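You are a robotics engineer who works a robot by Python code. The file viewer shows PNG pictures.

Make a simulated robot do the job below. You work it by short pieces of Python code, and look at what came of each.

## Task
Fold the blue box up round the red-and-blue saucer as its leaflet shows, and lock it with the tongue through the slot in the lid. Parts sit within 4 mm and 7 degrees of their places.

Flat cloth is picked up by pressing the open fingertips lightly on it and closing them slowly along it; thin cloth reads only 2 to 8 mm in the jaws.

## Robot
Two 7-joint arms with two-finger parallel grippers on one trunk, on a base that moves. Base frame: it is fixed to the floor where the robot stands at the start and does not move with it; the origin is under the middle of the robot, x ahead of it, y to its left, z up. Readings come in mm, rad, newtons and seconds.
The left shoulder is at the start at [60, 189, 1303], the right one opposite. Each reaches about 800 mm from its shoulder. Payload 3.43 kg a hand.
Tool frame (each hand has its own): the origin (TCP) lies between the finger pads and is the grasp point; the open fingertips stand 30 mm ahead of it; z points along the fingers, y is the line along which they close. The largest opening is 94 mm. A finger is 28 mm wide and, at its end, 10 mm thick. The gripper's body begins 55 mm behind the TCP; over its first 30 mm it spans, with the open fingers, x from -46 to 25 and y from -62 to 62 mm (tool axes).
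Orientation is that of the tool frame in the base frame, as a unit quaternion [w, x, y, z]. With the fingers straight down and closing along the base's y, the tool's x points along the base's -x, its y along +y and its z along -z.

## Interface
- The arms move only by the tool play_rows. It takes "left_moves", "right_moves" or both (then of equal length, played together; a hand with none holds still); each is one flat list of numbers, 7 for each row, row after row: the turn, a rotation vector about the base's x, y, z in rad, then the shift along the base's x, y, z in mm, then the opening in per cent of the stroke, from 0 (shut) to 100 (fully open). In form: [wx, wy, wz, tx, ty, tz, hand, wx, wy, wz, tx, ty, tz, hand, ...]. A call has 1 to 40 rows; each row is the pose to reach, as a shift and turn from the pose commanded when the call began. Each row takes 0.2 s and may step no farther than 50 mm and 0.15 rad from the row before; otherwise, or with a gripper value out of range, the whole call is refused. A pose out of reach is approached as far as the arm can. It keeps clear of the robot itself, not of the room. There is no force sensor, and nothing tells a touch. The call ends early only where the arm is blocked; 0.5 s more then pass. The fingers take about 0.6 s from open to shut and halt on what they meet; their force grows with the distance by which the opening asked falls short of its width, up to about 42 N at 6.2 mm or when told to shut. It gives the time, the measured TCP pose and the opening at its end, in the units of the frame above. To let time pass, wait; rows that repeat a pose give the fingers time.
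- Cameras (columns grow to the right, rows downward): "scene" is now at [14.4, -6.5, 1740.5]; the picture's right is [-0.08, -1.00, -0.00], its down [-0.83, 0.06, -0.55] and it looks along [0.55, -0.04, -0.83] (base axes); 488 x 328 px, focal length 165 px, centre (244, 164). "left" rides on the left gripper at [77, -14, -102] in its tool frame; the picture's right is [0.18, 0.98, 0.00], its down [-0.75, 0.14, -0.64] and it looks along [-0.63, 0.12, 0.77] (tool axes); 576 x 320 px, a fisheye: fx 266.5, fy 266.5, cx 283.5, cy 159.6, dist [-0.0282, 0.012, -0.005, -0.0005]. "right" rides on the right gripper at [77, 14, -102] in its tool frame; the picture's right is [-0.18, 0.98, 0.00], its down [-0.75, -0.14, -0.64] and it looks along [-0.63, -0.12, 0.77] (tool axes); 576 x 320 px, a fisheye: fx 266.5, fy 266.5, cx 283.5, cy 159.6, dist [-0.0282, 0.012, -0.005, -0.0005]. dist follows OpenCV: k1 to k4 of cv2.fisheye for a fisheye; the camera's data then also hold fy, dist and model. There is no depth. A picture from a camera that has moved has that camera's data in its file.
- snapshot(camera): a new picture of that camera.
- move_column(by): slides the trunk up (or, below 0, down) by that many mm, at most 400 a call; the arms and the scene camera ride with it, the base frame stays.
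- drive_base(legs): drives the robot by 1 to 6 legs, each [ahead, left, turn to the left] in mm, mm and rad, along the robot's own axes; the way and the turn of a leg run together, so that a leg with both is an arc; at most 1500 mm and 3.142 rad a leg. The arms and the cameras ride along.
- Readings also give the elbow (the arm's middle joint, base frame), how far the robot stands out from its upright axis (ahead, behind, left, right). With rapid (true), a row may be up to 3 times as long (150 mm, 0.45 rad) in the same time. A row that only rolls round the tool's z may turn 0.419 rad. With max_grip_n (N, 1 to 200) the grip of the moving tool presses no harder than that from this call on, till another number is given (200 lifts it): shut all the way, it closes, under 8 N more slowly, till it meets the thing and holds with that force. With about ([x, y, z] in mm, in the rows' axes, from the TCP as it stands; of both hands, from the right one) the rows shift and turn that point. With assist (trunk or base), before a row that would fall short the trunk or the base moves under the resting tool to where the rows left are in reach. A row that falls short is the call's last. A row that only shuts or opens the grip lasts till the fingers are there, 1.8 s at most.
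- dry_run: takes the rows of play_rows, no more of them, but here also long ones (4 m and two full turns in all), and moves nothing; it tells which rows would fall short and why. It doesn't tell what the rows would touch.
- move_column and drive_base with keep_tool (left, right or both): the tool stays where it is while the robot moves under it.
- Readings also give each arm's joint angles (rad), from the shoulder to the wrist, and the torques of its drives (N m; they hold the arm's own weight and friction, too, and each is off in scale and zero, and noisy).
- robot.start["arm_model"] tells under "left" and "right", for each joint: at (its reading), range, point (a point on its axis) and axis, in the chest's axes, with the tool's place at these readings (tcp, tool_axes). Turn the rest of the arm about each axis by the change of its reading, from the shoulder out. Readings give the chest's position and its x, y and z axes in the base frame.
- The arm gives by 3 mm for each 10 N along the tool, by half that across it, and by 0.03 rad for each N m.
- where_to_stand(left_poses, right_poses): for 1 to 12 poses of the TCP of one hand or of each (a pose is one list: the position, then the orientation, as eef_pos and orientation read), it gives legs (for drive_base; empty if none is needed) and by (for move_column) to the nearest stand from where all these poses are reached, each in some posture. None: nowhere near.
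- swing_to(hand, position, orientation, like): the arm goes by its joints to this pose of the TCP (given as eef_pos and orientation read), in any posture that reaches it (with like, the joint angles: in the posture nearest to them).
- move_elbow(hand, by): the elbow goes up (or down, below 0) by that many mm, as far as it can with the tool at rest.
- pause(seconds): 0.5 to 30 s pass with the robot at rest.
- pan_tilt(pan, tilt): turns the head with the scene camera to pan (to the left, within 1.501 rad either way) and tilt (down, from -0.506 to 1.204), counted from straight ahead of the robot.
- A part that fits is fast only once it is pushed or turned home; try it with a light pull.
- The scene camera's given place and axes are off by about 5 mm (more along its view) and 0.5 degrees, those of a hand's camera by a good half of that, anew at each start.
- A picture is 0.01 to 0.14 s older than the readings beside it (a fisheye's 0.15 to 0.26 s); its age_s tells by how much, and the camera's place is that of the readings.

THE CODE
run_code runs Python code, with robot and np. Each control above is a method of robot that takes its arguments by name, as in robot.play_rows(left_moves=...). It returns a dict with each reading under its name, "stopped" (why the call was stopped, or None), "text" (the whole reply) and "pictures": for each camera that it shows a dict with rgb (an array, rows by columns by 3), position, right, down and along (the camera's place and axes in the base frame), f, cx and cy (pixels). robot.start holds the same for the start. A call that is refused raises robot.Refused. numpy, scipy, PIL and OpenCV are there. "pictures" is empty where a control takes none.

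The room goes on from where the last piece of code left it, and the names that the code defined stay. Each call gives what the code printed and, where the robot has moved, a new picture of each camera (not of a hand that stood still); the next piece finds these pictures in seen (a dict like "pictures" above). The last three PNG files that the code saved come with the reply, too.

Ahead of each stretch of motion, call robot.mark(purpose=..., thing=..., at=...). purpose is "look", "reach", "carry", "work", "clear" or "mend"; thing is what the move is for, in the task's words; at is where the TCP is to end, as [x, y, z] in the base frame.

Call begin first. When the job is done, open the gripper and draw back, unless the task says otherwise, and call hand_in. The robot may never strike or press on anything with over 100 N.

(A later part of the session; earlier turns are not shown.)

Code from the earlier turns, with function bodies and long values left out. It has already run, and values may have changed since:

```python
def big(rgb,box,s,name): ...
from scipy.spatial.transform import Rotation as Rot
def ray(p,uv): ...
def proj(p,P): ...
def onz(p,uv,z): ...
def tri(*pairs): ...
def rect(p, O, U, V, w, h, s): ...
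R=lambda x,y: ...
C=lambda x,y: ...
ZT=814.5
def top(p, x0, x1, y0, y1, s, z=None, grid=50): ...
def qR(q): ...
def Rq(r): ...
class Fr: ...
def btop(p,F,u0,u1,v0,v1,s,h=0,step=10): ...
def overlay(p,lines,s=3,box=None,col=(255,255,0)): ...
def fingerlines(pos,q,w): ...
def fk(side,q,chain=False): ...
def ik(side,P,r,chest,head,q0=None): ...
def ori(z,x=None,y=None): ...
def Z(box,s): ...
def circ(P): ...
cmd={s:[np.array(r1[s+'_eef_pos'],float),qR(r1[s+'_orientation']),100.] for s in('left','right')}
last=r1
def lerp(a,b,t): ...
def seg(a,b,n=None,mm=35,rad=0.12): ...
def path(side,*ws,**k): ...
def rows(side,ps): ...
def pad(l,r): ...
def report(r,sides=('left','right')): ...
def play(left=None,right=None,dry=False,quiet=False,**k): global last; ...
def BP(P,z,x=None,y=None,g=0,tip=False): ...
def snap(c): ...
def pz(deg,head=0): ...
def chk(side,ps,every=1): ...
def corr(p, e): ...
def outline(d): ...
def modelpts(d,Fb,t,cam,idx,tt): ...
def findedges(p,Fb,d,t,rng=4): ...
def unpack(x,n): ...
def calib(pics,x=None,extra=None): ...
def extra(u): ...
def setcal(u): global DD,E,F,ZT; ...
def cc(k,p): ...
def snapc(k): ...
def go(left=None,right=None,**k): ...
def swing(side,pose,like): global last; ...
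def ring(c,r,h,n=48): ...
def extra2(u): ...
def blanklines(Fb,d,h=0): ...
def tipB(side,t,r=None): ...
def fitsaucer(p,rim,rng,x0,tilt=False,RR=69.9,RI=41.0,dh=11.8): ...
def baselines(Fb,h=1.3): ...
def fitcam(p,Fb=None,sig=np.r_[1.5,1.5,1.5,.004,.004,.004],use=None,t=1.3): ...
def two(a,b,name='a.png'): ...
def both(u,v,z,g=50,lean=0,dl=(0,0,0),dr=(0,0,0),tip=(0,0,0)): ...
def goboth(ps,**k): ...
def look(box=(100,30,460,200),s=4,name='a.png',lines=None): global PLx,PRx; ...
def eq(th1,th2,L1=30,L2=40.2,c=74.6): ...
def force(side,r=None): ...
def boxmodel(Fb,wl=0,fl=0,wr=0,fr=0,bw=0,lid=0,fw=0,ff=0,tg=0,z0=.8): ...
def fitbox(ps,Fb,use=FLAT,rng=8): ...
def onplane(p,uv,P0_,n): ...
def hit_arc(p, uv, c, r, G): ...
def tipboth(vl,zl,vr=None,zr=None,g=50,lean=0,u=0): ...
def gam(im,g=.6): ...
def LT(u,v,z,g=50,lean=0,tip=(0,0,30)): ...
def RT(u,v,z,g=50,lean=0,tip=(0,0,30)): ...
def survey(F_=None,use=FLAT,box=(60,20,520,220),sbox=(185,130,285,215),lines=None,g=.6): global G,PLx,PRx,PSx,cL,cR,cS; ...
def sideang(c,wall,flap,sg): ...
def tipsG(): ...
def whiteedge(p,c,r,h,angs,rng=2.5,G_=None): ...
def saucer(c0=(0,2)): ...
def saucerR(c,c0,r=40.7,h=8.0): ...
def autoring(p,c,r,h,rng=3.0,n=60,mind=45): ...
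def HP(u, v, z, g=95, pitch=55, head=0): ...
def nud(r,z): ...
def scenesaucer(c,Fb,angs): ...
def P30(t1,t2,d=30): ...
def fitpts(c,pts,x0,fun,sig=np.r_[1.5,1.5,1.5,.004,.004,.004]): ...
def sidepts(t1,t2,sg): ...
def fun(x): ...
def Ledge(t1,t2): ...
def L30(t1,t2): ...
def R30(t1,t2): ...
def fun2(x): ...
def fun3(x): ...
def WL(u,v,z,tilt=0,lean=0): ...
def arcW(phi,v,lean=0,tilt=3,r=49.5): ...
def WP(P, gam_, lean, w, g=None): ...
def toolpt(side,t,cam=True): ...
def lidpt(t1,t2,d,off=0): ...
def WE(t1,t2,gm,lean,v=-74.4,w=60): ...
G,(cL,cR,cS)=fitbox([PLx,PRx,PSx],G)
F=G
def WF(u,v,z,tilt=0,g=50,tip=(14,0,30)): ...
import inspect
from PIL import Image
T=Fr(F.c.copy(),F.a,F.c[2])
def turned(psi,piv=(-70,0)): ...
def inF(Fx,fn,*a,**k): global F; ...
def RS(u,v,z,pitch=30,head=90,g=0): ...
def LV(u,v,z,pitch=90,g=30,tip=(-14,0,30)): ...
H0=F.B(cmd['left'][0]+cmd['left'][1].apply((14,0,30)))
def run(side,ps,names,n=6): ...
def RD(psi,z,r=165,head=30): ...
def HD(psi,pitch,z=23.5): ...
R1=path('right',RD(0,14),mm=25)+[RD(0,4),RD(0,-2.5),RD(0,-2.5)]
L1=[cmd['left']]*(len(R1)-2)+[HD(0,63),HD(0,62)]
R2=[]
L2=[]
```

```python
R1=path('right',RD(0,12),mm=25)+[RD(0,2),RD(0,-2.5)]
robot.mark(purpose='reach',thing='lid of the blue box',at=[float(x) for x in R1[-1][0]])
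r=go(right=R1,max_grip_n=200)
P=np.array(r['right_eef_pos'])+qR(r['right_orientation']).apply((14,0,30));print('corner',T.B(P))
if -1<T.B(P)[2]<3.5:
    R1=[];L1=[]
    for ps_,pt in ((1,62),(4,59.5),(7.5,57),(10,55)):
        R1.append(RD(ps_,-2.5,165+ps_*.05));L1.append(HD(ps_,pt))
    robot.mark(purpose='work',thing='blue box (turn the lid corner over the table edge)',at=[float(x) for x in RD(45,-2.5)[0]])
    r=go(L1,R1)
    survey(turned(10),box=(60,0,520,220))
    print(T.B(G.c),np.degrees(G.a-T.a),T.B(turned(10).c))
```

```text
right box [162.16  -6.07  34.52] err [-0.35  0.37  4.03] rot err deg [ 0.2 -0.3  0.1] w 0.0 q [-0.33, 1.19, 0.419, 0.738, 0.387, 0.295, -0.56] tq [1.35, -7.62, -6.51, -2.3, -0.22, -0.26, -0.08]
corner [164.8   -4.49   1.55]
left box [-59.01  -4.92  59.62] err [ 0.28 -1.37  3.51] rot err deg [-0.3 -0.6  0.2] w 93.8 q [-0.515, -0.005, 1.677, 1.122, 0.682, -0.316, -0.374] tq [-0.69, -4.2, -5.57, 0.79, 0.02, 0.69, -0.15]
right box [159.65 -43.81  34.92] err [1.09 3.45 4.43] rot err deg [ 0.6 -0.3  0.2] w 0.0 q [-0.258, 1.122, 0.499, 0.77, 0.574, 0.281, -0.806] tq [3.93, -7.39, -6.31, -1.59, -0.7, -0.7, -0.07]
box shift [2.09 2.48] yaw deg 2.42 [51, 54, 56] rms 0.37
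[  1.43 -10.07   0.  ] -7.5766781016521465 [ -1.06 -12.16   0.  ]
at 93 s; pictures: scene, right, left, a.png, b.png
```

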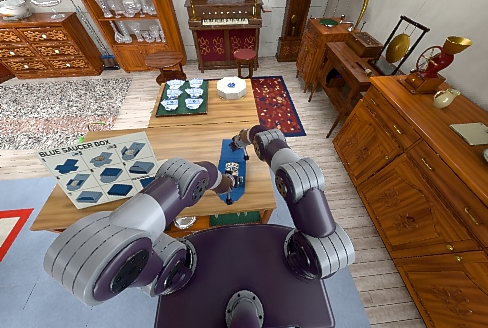

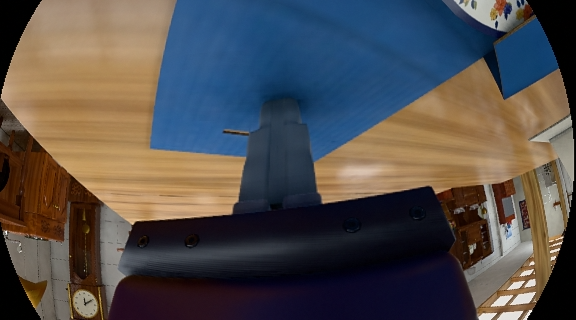

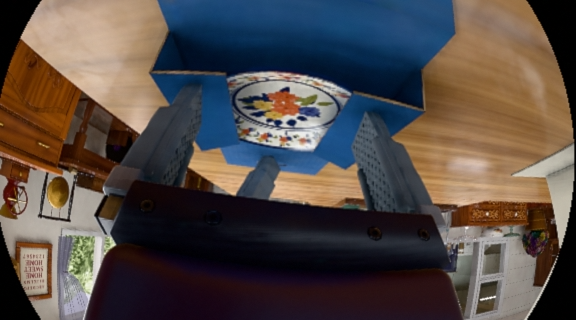

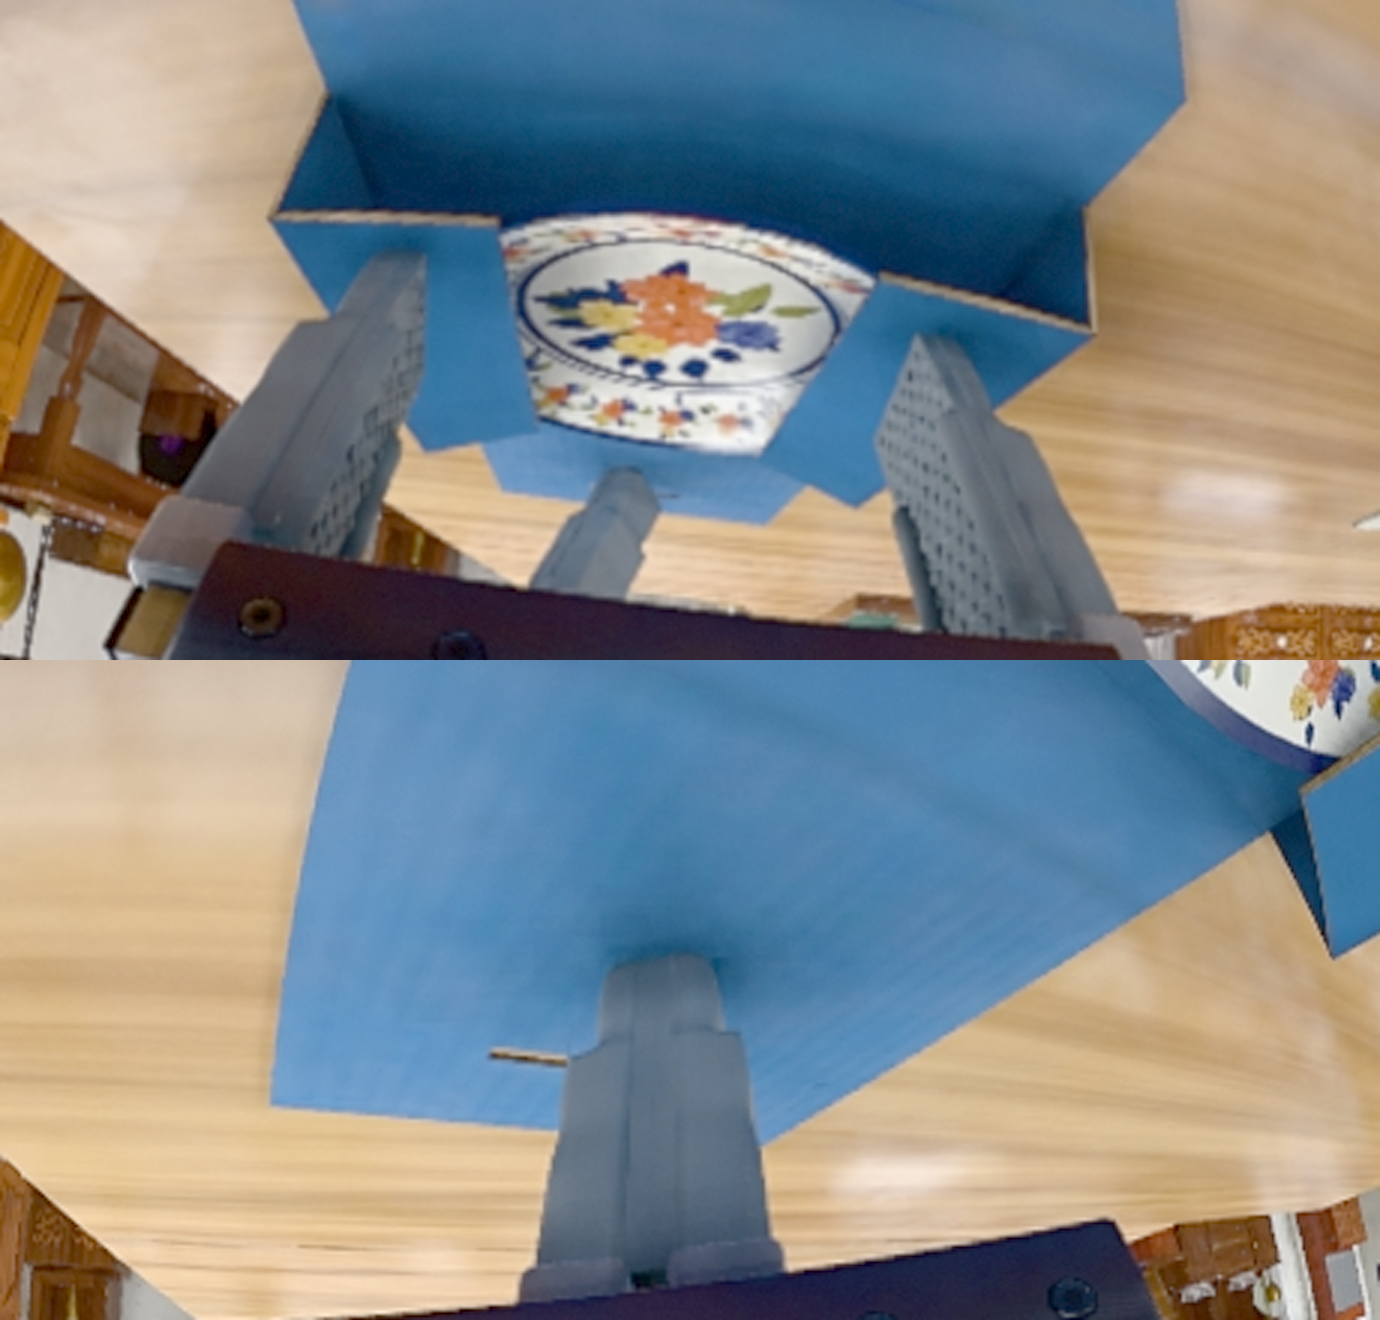

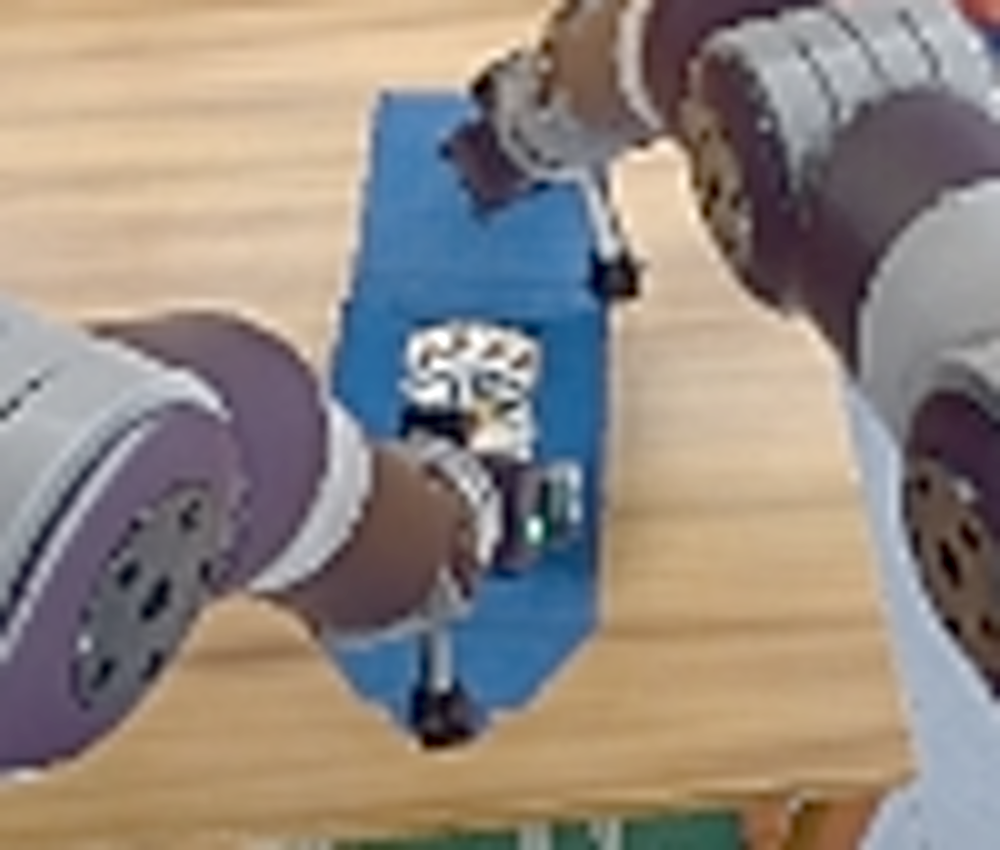

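```python
for t in ((14,47,30),(14,-47,30)): print('H',toolpt('left',t))
print('R',toolpt('right',(14,0,30)))
lines=(92,103,91,103)
two(gam(overlay(cL,boxmodel(G,*lines),3,(60,0,520,220)),.6),gam(overlay(cR,boxmodel(G,*lines),3,(110,0,570,220)),.6))
```

```text
H (array([-51.6 ,  43.59,  26.96]), array([-51.85,  44.58,  27.92]))
H (array([-57.36, -50.23,  27.2 ]), array([-57.48, -49.25,  28.3 ]))
R (array([163.67, -10.45,   1.96]), array([163.4 , -11.12,   1.05]))
at 93 s; pictures: a.png
```

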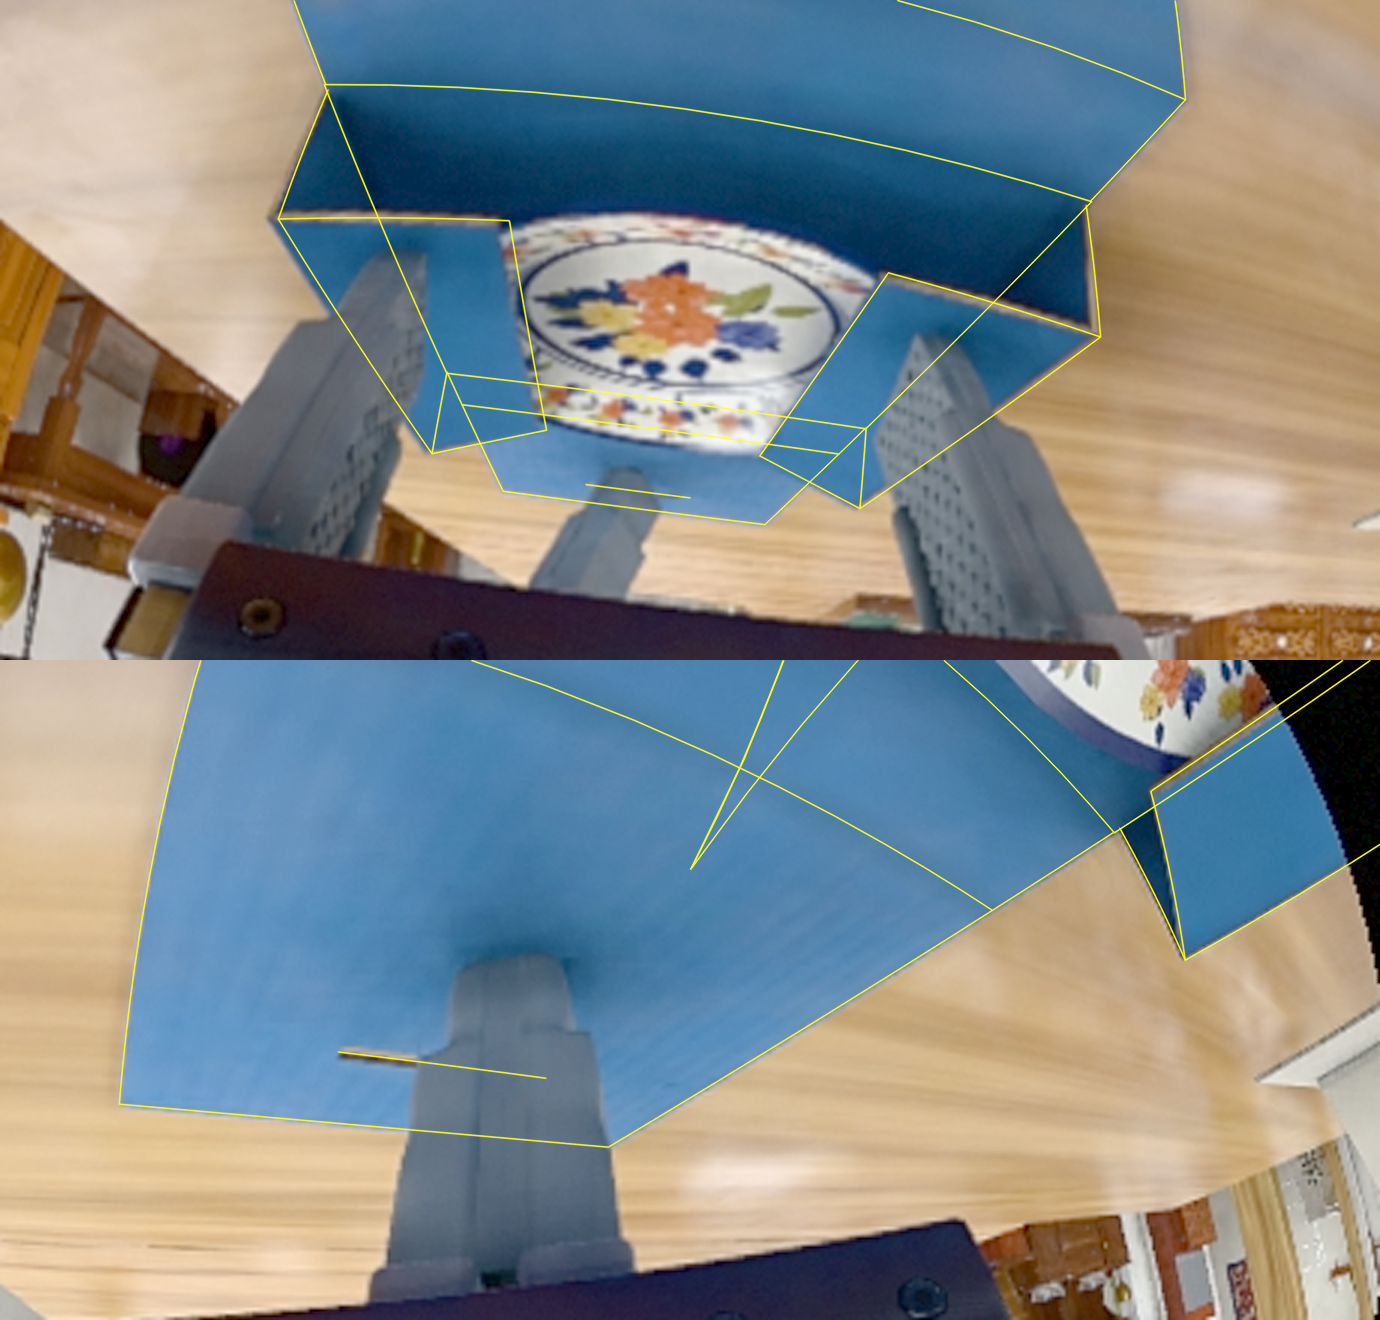

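```python
def turnF(Fa,psi,piv=(-70,0)):
    P=Fa.W((piv[0],piv[1],0));a=Fa.a-np.radians(psi)
    c=P-np.array([np.cos(a)*piv[0]-np.sin(a)*piv[1],np.sin(a)*piv[0]+np.cos(a)*piv[1],0])
    return Fr(c,a,Fa.c[2])
G1=G
cR_=G1.B(cmd['right'][0]+cmd['right'][1].apply((14,0,30)));cH_=G1.B(cmd['left'][0]+cmd['left'][1].apply((14,0,30)));print(cR_,cH_)
def RD2(Fa,c0,dp,z):
    d=T.B(turnF(Fa,dp).W((c0[0],c0[1],0)));return inF(T,HP,d[0],d[1],z,0,60,30)
R1=[];L1=[]
for dp,pt,hd_ in ((1.5,54.5,-2.8),(5,52.5,-2.2),(9.5,50.3,-1.8),(14,48,-1.5),(18,46,-1.3)):
    R1.append(RD2(G1,cR_,dp,-4.3));L1.append(inF(turnF(G1,dp*.93),HP,cH_[0]+.6,cH_[1],24.5,100,pt,hd_))
r=go(L1,R1)
survey(turnF(G1,17),box=(60,0,520,220))
print(T.B(G.c),np.degrees(G.a-T.a))
for t in ((14,47,30),(14,-47,30)): print('H',toolpt('left',t))
print('R',toolpt('right',(14,0,30)))
two(gam(overlay(cL,boxmodel(G,*lines),3,(60,0,520,220)),.6),gam(overlay(cR,boxmodel(G,*lines),3,(110,0,570,220)),.6))
```

```text
[162.95 -14.38  -2.5 ] [-55.32  -1.91  23.5 ]
left box [-65.39  -4.55  58.22] err [-0.85 -0.33  2.41] rot err deg [-0.5 -0.3 -0.3] w 93.8 q [-0.414, 0.028, 1.681, 1.23, -0.023, -0.571, 0.012] tq [1.06, -4.64, -6.13, -0.33, 0.03, 0.32, 0.01]
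right box [ 133.95 -113.71   34.92] err [0.5  2.11 6.23] rot err deg [ 0.8 -0.7  0.3] w 0.0 q [-0.126, 0.876, 0.888, 0.684, 0.857, 0.29, -1.204] tq [3.5, -5.61, -4.24, -0.69, -0.64, -0.78, -0.13]
box shift [1.09 1.97] yaw deg 3.61 [40, 53, 61] rms 0.39
[ -2.5  -28.62   0.  ] -20.968149029048472
H (array([-52.33,  45.67,  26.73]), array([-53.46,  45.83,  25.58]))
H (array([-60.45, -47.97,  27.25]), array([-61.29, -47.84,  26.24]))
R (array([159.89, -27.83,   1.99]), array([160.89, -28.54,   1.31]))
at 94 s; pictures: scene, right, left, b.png, a.png
```

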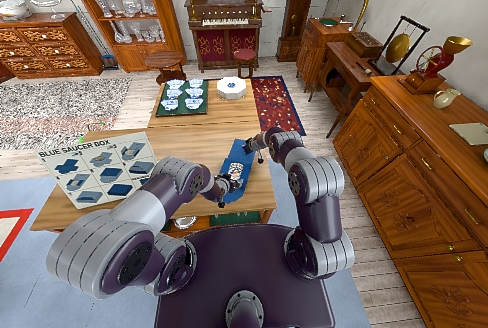

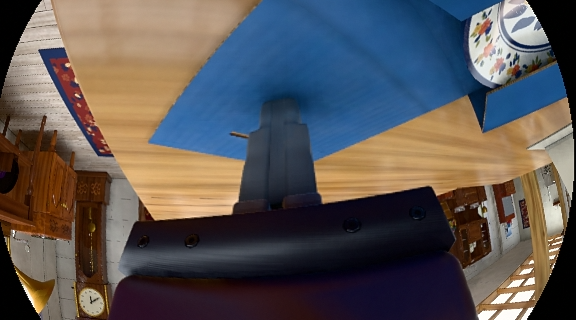

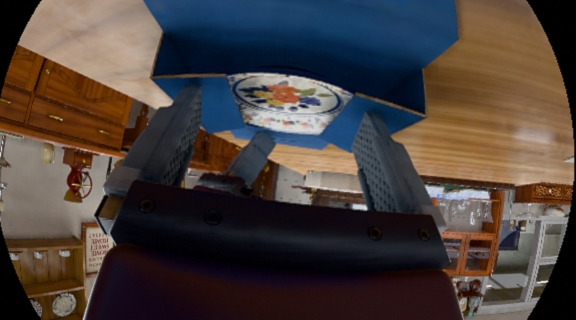

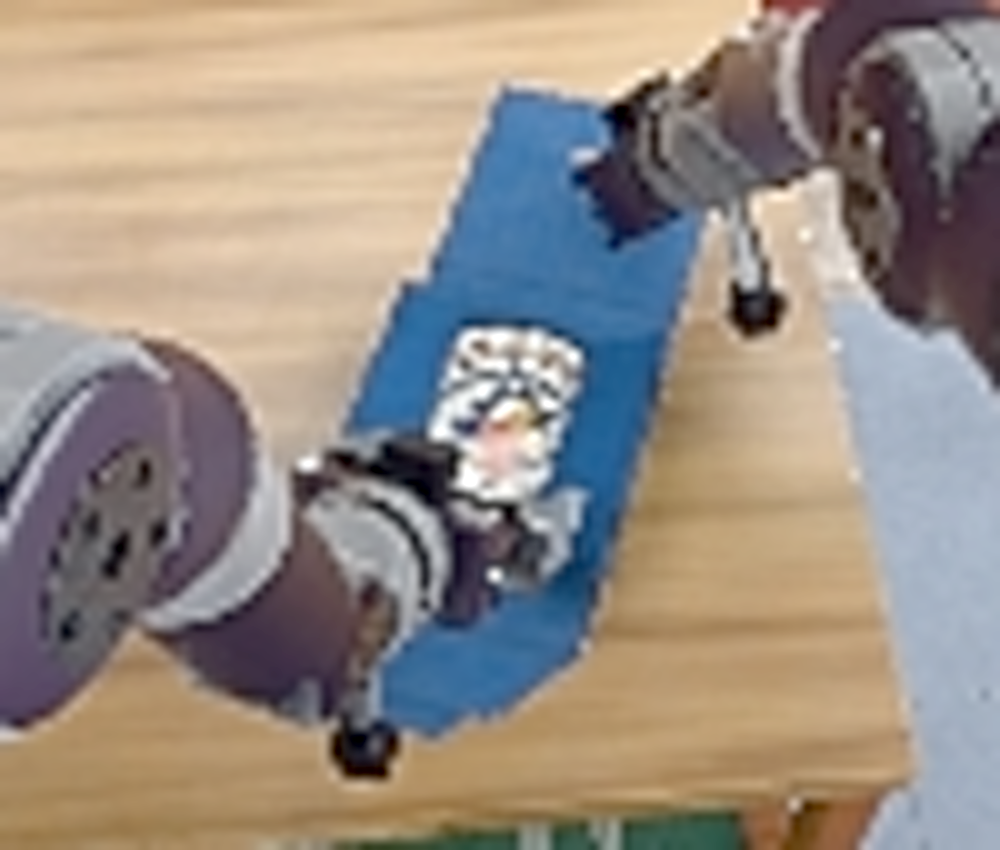

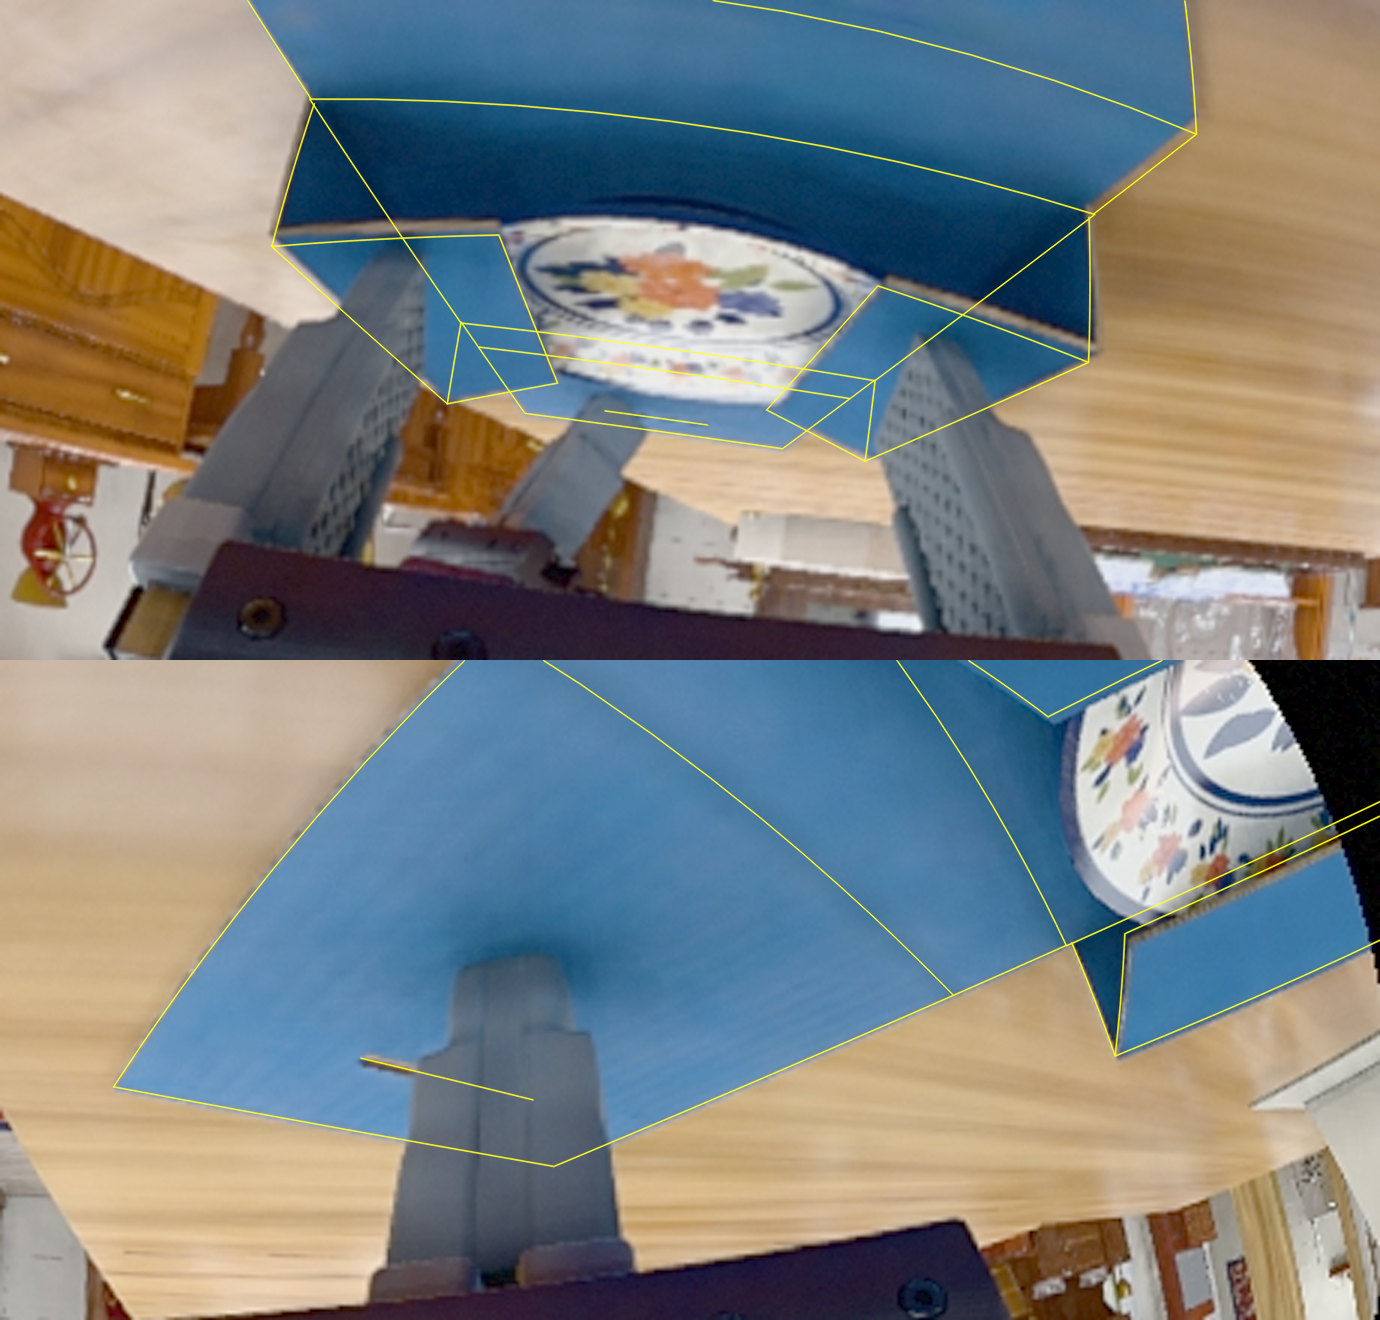

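```python
def stage(dps,pts,ratio,du,zr=-3.5,zh=24.8):
    global G1
    G1=G
    cR_=G1.B(cmd['right'][0]+cmd['right'][1].apply((14,0,30)));cH_=G1.B(cmd['left'][0]+cmd['left'][1].apply((14,0,30)))
    y=G1.M.T@cmd['left'][1].apply((0,1,0));hd_=np.degrees(np.arctan2(-y[0],y[1]));print(cR_,cH_,hd_)
    R1=[];L1=[]
    for dp,pt in zip(dps,pts):
        R1.append(RD2(G1,cR_,dp,zr));L1.append(inF(turnF(G1,dp*ratio),HP,cH_[0]+du*dp/dps[-1],cH_[1],zh,100,pt,hd_))
    r=go(L1,R1)
    survey(turnF(G1,dps[-1]*.76),box=(60,0,520,220))
    print(T.B(G.c),np.degrees(G.a-T.a))
    for t in ((14,47,30),(14,-47,30)): print('H',toolpt('left',t))
    print('R',toolpt('right',(14,0,30)))
    two(gam(overlay(cL,boxmodel(G,*lines),3,(60,0,520,220)),.6),gam(overlay(cR,boxmodel(G,*lines),3,(110,0,570,220)),.6))
stage((3,9,15),(45.3,44,43),.68,2.5)
```

```text
[159.97 -30.54  -4.3 ] [-55.93  -0.29  24.5 ] -4.6485290726036705
left box [-64.1   -5.    58.12] err [-0.22  0.15  2.62] rot err deg [-0.1 -0.2  0. ] w 93.8 q [-0.307, 0.07, 1.67, 1.225, -0.353, -0.656, 0.08] tq [0.17, -6.69, -7.01, -0.88, 0.17, -0.13, -0.05]
right box [ 101.39 -164.69   34.32] err [3.56 0.11 4.83] rot err deg [ 0.3 -0.6  0.1] w 0.0 q [-0.021, 0.682, 1.178, 0.627, 0.984, 0.314, -1.426] tq [3.09, -4.09, -3.65, -0.06, -0.81, -0.4, -0.05]
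box shift [ 2.96 -0.35] yaw deg 1.79 [24, 54, 61] rms 0.42
[ -6.43 -42.92   0.  ] -30.576879235031726
H (array([-52.2,  49. ,  27.5]), array([-52.5 ,  49.29,  28.86]))
H (array([-60.78, -44.6 ,  27.42]), array([-60.82, -44.35,  28.86]))
R (array([156.42, -47.16,   1.37]), array([156.98, -47.64,   1.31]))
at 95 s; pictures: scene, right, left, b.png, a.png
```

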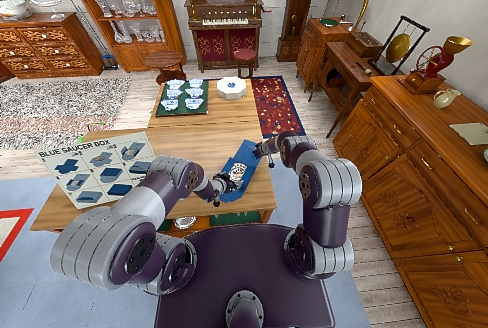

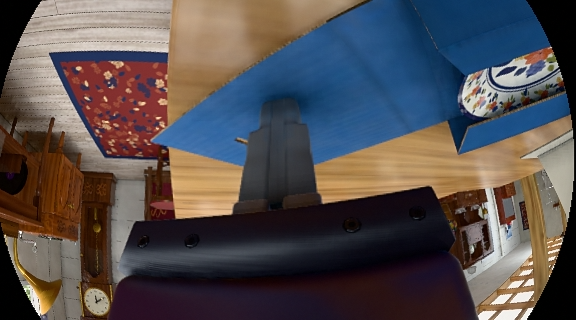

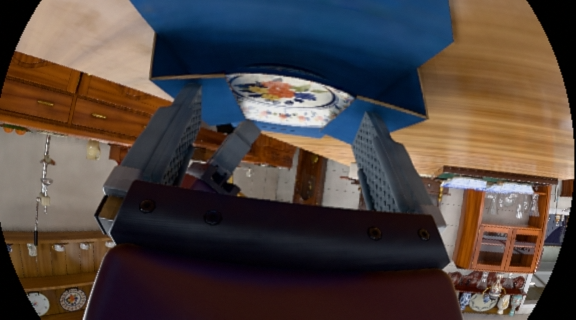

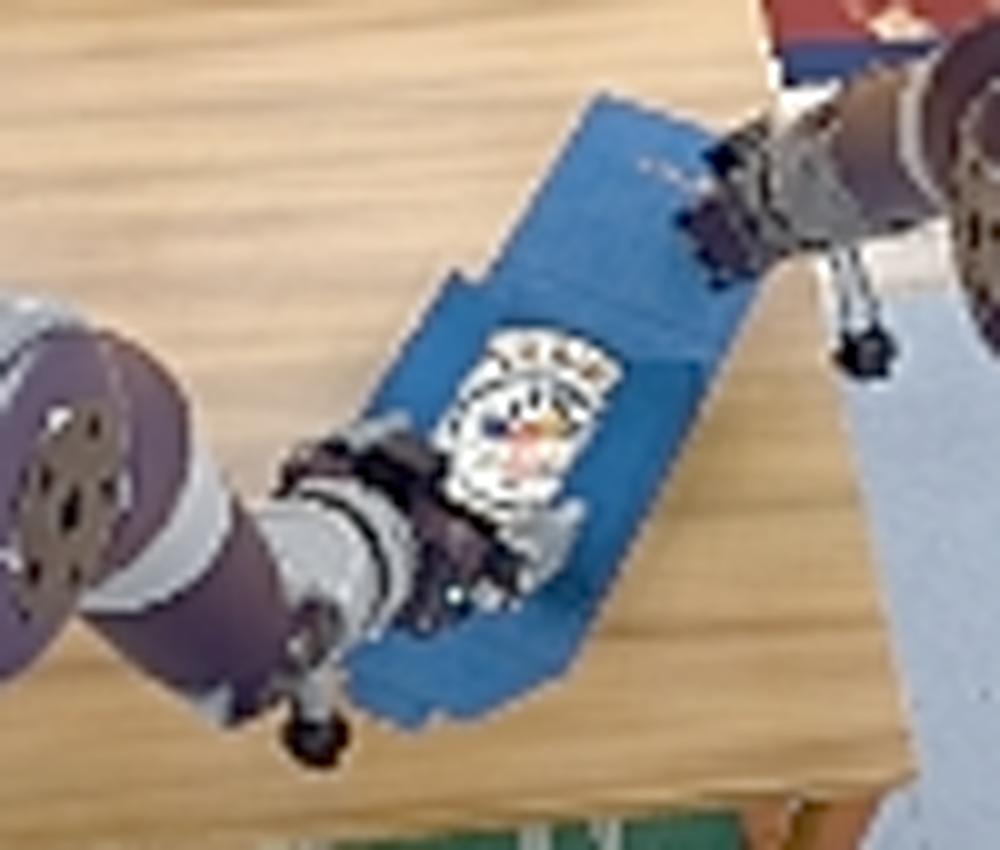

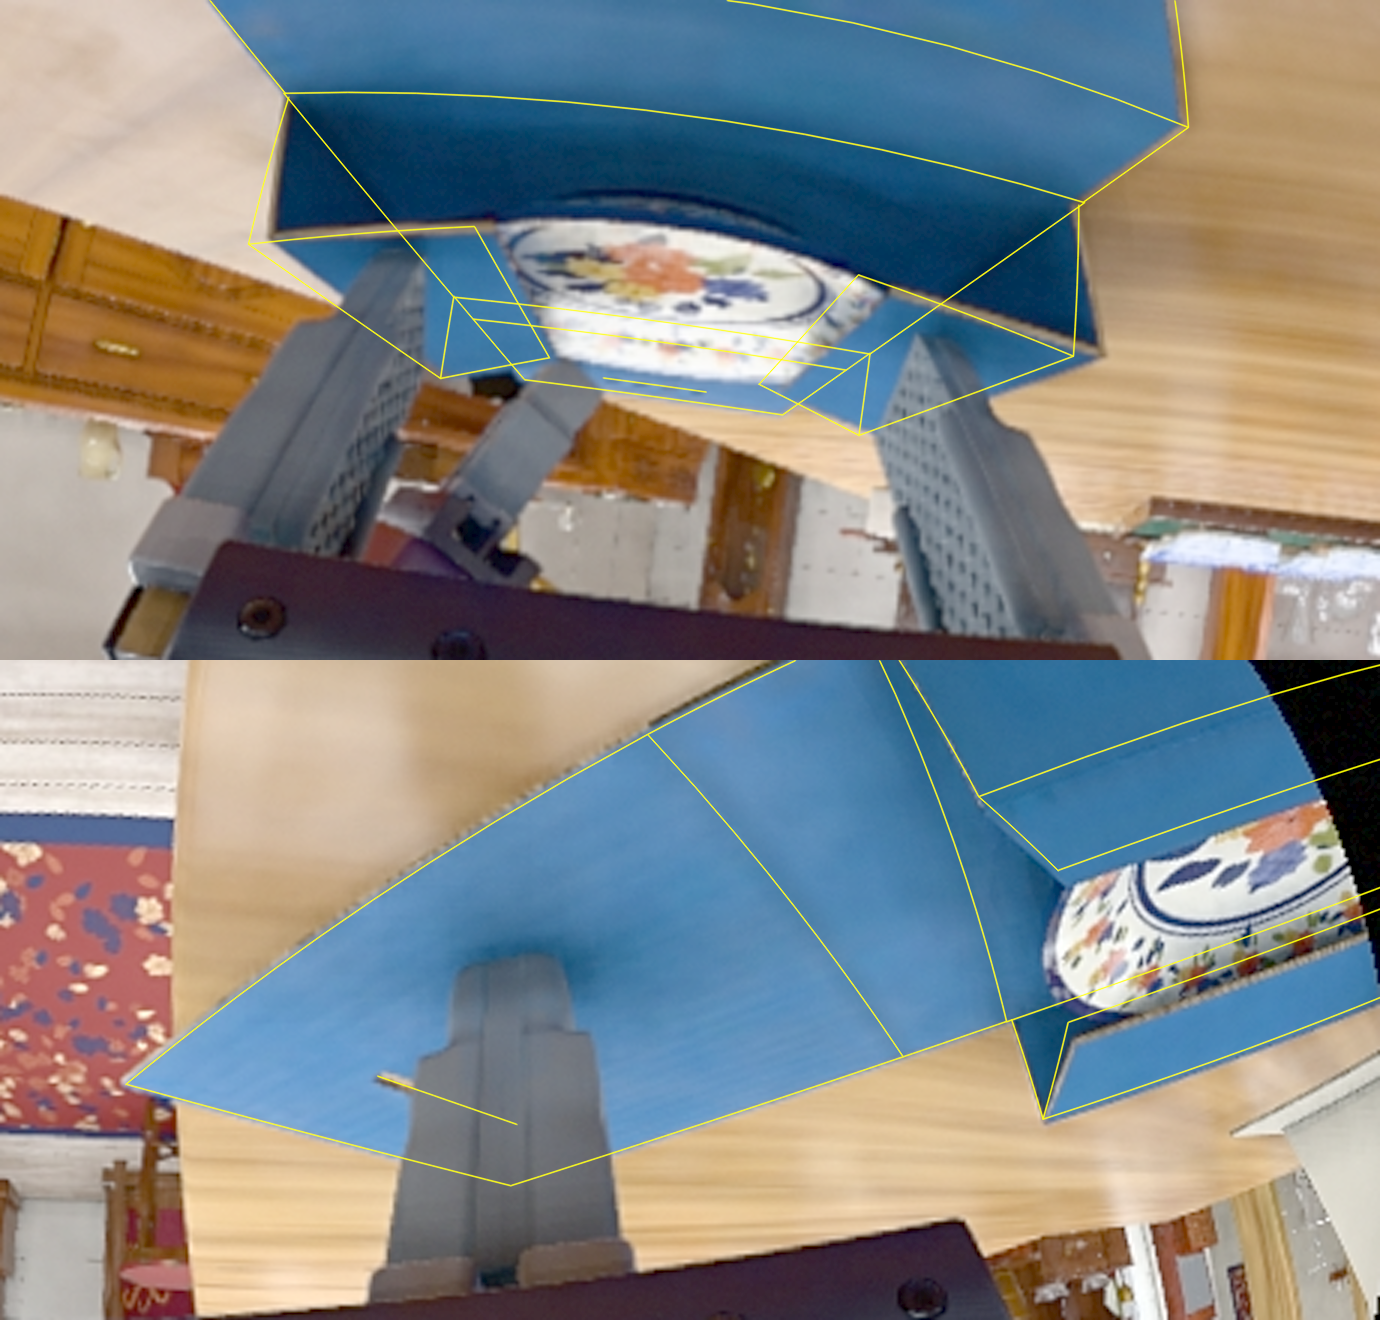

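```python
def stage(dps,pts,ratio,du,dv,zr=-3.5,zh=24.8):
    global G1
    G1=G
    cR_=G1.B(cmd['right'][0]+cmd['right'][1].apply((14,0,30)));cH_=G1.B(cmd['left'][0]+cmd['left'][1].apply((14,0,30)))
    y=G1.M.T@cmd['left'][1].apply((0,1,0));hd_=np.degrees(np.arctan2(-y[0],y[1]));print(cR_,cH_,hd_)
    R1=[];L1=[]
    for dp,pt in zip(dps,pts):
        k=dp/dps[-1]
        R1.append(RD2(G1,cR_,dp,zr));L1.append(inF(turnF(G1,dp*ratio),HP,cH_[0]+du*k,cH_[1]+dv*k,zh,100,pt,hd_))
    r=go(L1,R1)
    survey(turnF(G1,dps[-1]*.68),box=(60,0,520,220),sbox=(190,125,290,210))
    print(T.B(G.c),np.degrees(G.a-T.a))
    for t in ((14,47,30),(14,-47,30)): print('H',toolpt('left',t))
    print('R',toolpt('right',(14,0,30)))
    two(gam(overlay(cL,boxmodel(G,*lines),3,(60,0,520,220)),.6),gam(overlay(cR,boxmodel(G,*lines),3,(60,0,520,220)),.6))
stage((2.5,7.5,12),(42.5,41.3,40),.6,1,-5.5)
```

```text
[153.17 -49.39  -3.5 ] [-56.34   2.17  24.8 ] -5.239798866620422
left box [-67.69  -8.69  57.02] err [-0.31  0.7   2.21] rot err deg [-0.2 -0.  -0.1] w 93.8 q [-0.236, 0.15, 1.637, 1.222, -0.557, -0.761, 0.093] tq [-0.05, -6.53, -5.87, -0.64, -0.03, -0.04, -0.03]
right box [  66.06 -195.41   35.72] err [4.32 0.7  6.23] rot err deg [ 0.4 -0.9  0. ] w 0.0 q [0.059, 0.52, 1.426, 0.572, 1.08, 0.339, -1.593] tq [2.24, -2.65, -1.75, 1.0, -0.96, -0.61, -0.04]
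box shift [ 1.29 -5.88] yaw deg 0.58 [23, 52, 61] rms 0.49
[-14.76 -56.51   0.  ] -38.15892782021617
H (array([-53.05,  50.42,  26.93]), array([-53.43,  49.24,  27.12]))
H (array([-61.22, -43.23,  27.18]), array([-61.57, -44.41,  27.57]))
R (array([150.69, -56.12,   2.79]), array([151.14, -55.96,   2.97]))
at 96 s; pictures: scene, right, left, b.png, a.png
```

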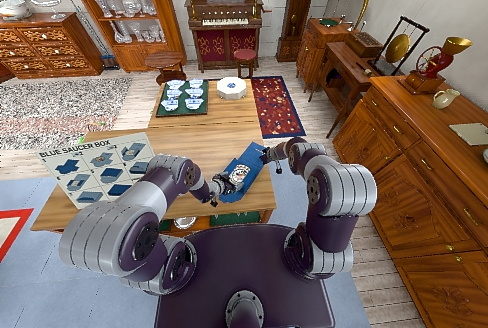

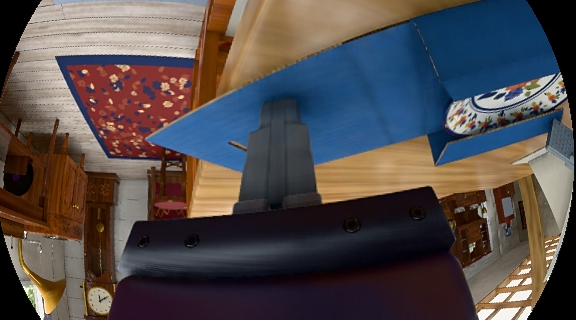

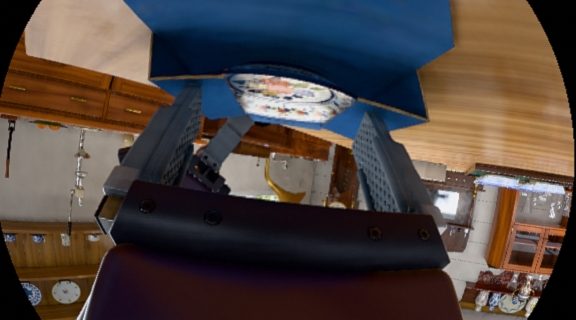

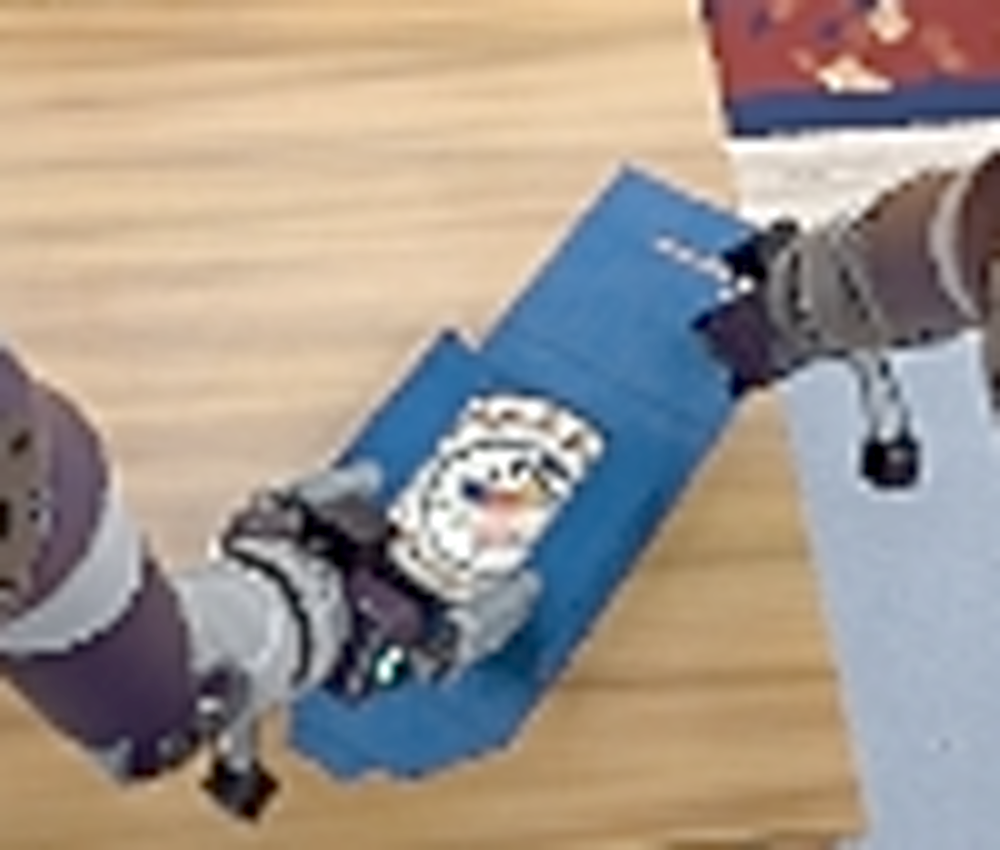

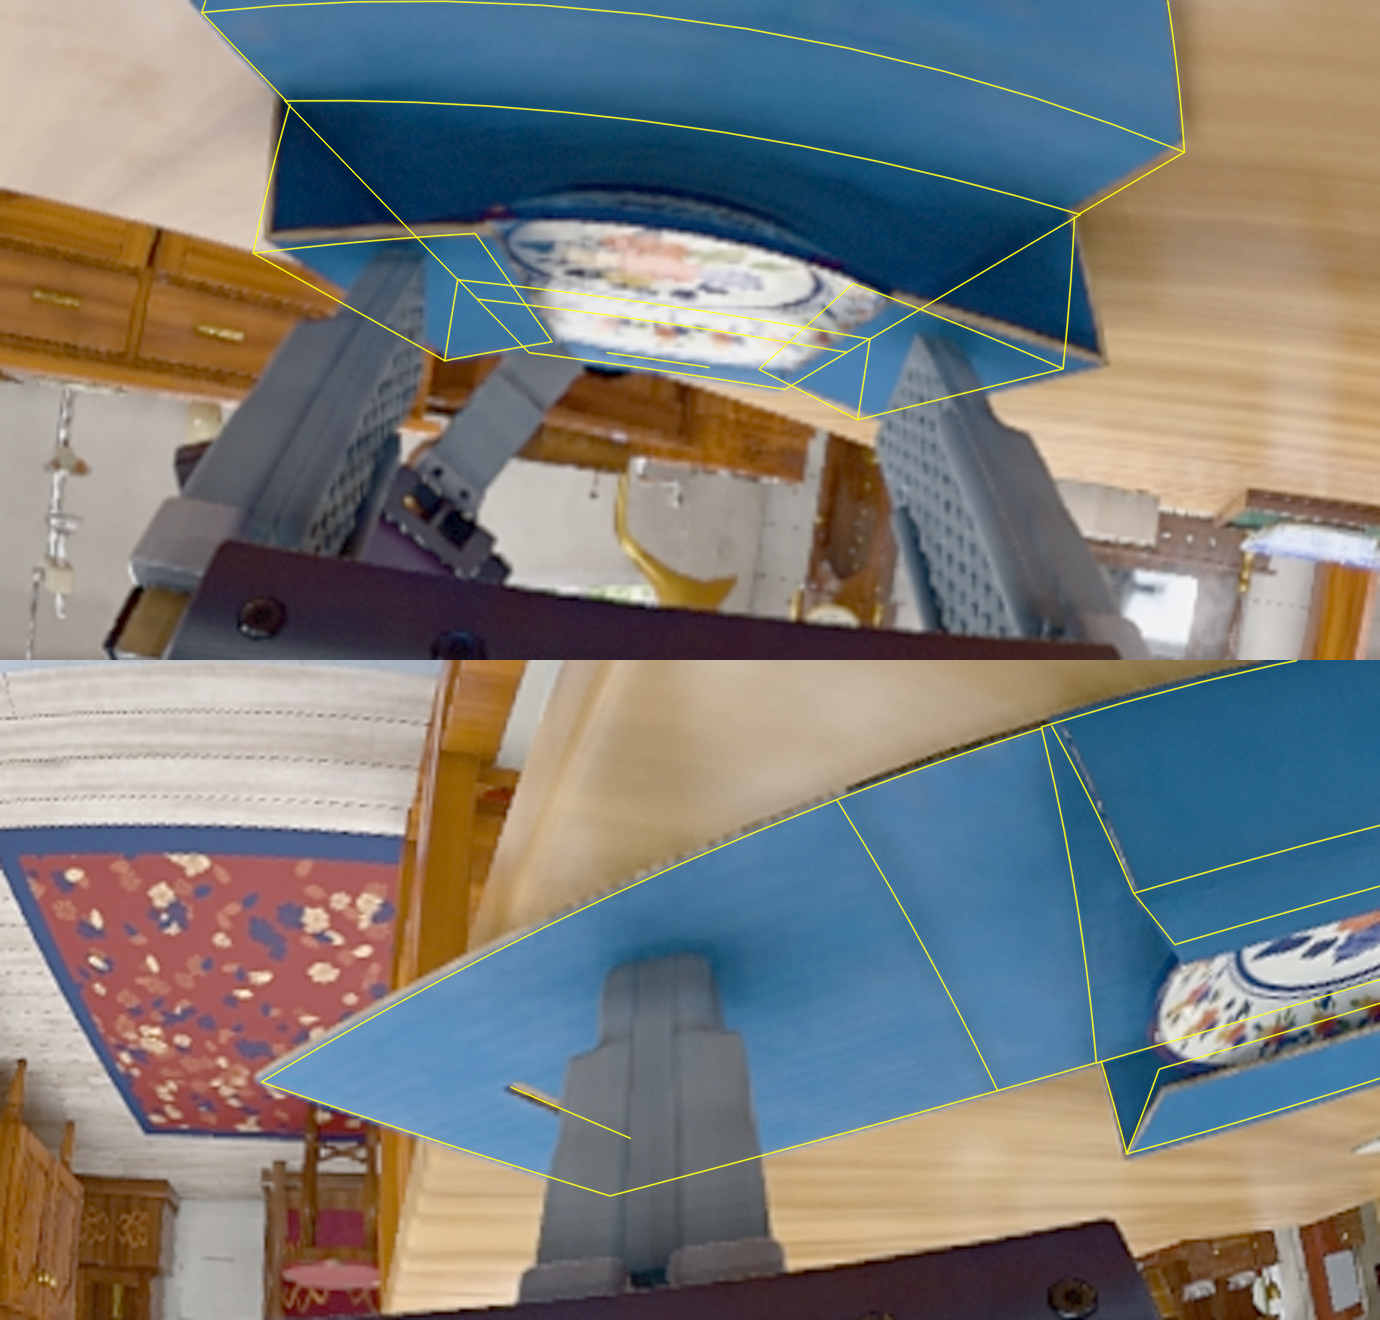

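```python
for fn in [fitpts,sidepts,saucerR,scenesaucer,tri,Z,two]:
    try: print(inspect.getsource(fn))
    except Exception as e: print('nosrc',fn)
F=G
def ring(c,r,z): 
    a=np.linspace(0,2*np.pi,61);return F.W(np.c_[c[0]+r*np.cos(a),c[1]+r*np.sin(a),np.full(61,z)])
rg=[ring((0,0),68.3,16),ring((0,0),68.3,19.5)]
two(gam(overlay(cL,rg,5,(130,30,450,150)),.6),gam(overlay(cR,rg,7,(390,50,576,180)),.6))
Image.fromarray(btop(cS,F,-180,270,-180,120,3,h=18,step=10)).save('b.png')
```

```text
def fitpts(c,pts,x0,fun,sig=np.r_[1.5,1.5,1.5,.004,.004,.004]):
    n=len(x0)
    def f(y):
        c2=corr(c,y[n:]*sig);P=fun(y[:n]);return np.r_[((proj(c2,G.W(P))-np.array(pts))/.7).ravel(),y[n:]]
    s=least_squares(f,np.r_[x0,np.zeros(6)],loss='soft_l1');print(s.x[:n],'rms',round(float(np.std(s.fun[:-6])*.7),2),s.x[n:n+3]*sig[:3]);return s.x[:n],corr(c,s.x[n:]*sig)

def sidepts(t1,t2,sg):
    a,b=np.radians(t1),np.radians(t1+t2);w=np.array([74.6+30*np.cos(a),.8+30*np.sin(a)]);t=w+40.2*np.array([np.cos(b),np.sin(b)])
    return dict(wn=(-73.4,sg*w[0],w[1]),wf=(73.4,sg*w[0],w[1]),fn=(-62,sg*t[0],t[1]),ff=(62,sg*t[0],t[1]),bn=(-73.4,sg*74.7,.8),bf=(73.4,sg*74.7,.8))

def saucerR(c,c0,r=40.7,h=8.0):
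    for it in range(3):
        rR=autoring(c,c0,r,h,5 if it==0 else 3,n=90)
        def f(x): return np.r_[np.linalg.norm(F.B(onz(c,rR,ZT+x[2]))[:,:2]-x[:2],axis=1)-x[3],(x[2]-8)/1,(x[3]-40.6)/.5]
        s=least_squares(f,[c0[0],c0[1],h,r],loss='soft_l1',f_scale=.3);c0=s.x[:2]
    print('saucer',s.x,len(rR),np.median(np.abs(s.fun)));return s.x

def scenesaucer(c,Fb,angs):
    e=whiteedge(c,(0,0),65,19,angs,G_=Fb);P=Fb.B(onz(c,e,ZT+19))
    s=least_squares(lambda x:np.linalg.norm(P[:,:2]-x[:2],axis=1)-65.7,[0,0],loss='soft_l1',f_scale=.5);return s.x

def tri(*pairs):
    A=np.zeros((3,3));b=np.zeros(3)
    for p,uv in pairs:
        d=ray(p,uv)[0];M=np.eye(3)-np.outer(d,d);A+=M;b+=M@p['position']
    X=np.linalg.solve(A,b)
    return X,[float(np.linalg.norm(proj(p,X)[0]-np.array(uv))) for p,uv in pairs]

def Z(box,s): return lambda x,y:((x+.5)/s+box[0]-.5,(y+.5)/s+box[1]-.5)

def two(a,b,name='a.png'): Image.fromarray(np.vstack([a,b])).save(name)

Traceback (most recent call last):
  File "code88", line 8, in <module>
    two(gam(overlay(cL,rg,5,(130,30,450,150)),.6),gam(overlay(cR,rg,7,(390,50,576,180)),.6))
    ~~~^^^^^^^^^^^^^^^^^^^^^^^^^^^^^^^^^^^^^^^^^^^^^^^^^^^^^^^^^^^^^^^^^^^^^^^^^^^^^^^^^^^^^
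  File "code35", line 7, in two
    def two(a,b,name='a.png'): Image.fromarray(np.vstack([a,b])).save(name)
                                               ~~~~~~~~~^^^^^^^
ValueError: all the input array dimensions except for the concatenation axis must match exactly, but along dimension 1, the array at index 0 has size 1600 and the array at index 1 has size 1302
at 96 s; pictures: none, as the robot has not moved
```

```python
Image.fromarray(gam(overlay(cL,rg,5,(130,30,450,150)),.6)).save('a.png')
Image.fromarray(gam(overlay(cR,rg,7,(390,10,576,180)),.6)).save('b.png')
Image.fromarray(btop(cS,F,-180,270,-180,120,3,h=18,step=10)).save('c.png')
print(scenesaucer(cS,F,np.r_[-30:31:4,150:211:4]))
# table edge in right camera
z=Z((60,0,520,220),3)
e=np.array([z(545,685-660),z(520,760-660),z(495,850-660),z(478,920-660),z(418,1140-660),z(400,1260-660),z(392,1300-660)])
print(T.B(onz(cR,e,ZT)),F.B(onz(cR,e,ZT)))
```

```text
[-0.56  1.92]
[[  15.75 -227.76    0.  ]
 [  29.26 -227.79    0.  ]
 [  48.71 -227.45    0.  ]
 [  67.56 -227.      0.  ]
 [ 178.23 -228.97    0.  ]
 [ 354.28 -227.7     0.  ]
 [ 487.74 -228.7     0.  ]] [[ 129.8  -115.8     0.  ]
 [ 140.44 -107.48    0.  ]
 [ 155.53  -95.2     0.  ]
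 [ 170.07  -83.19    0.  ]
 [ 258.31  -16.37    0.  ]
 [ 395.95   93.41    0.  ]
 [ 501.51  175.07    0.  ]]
at 96 s; pictures: a.png, b.png, c.png
```

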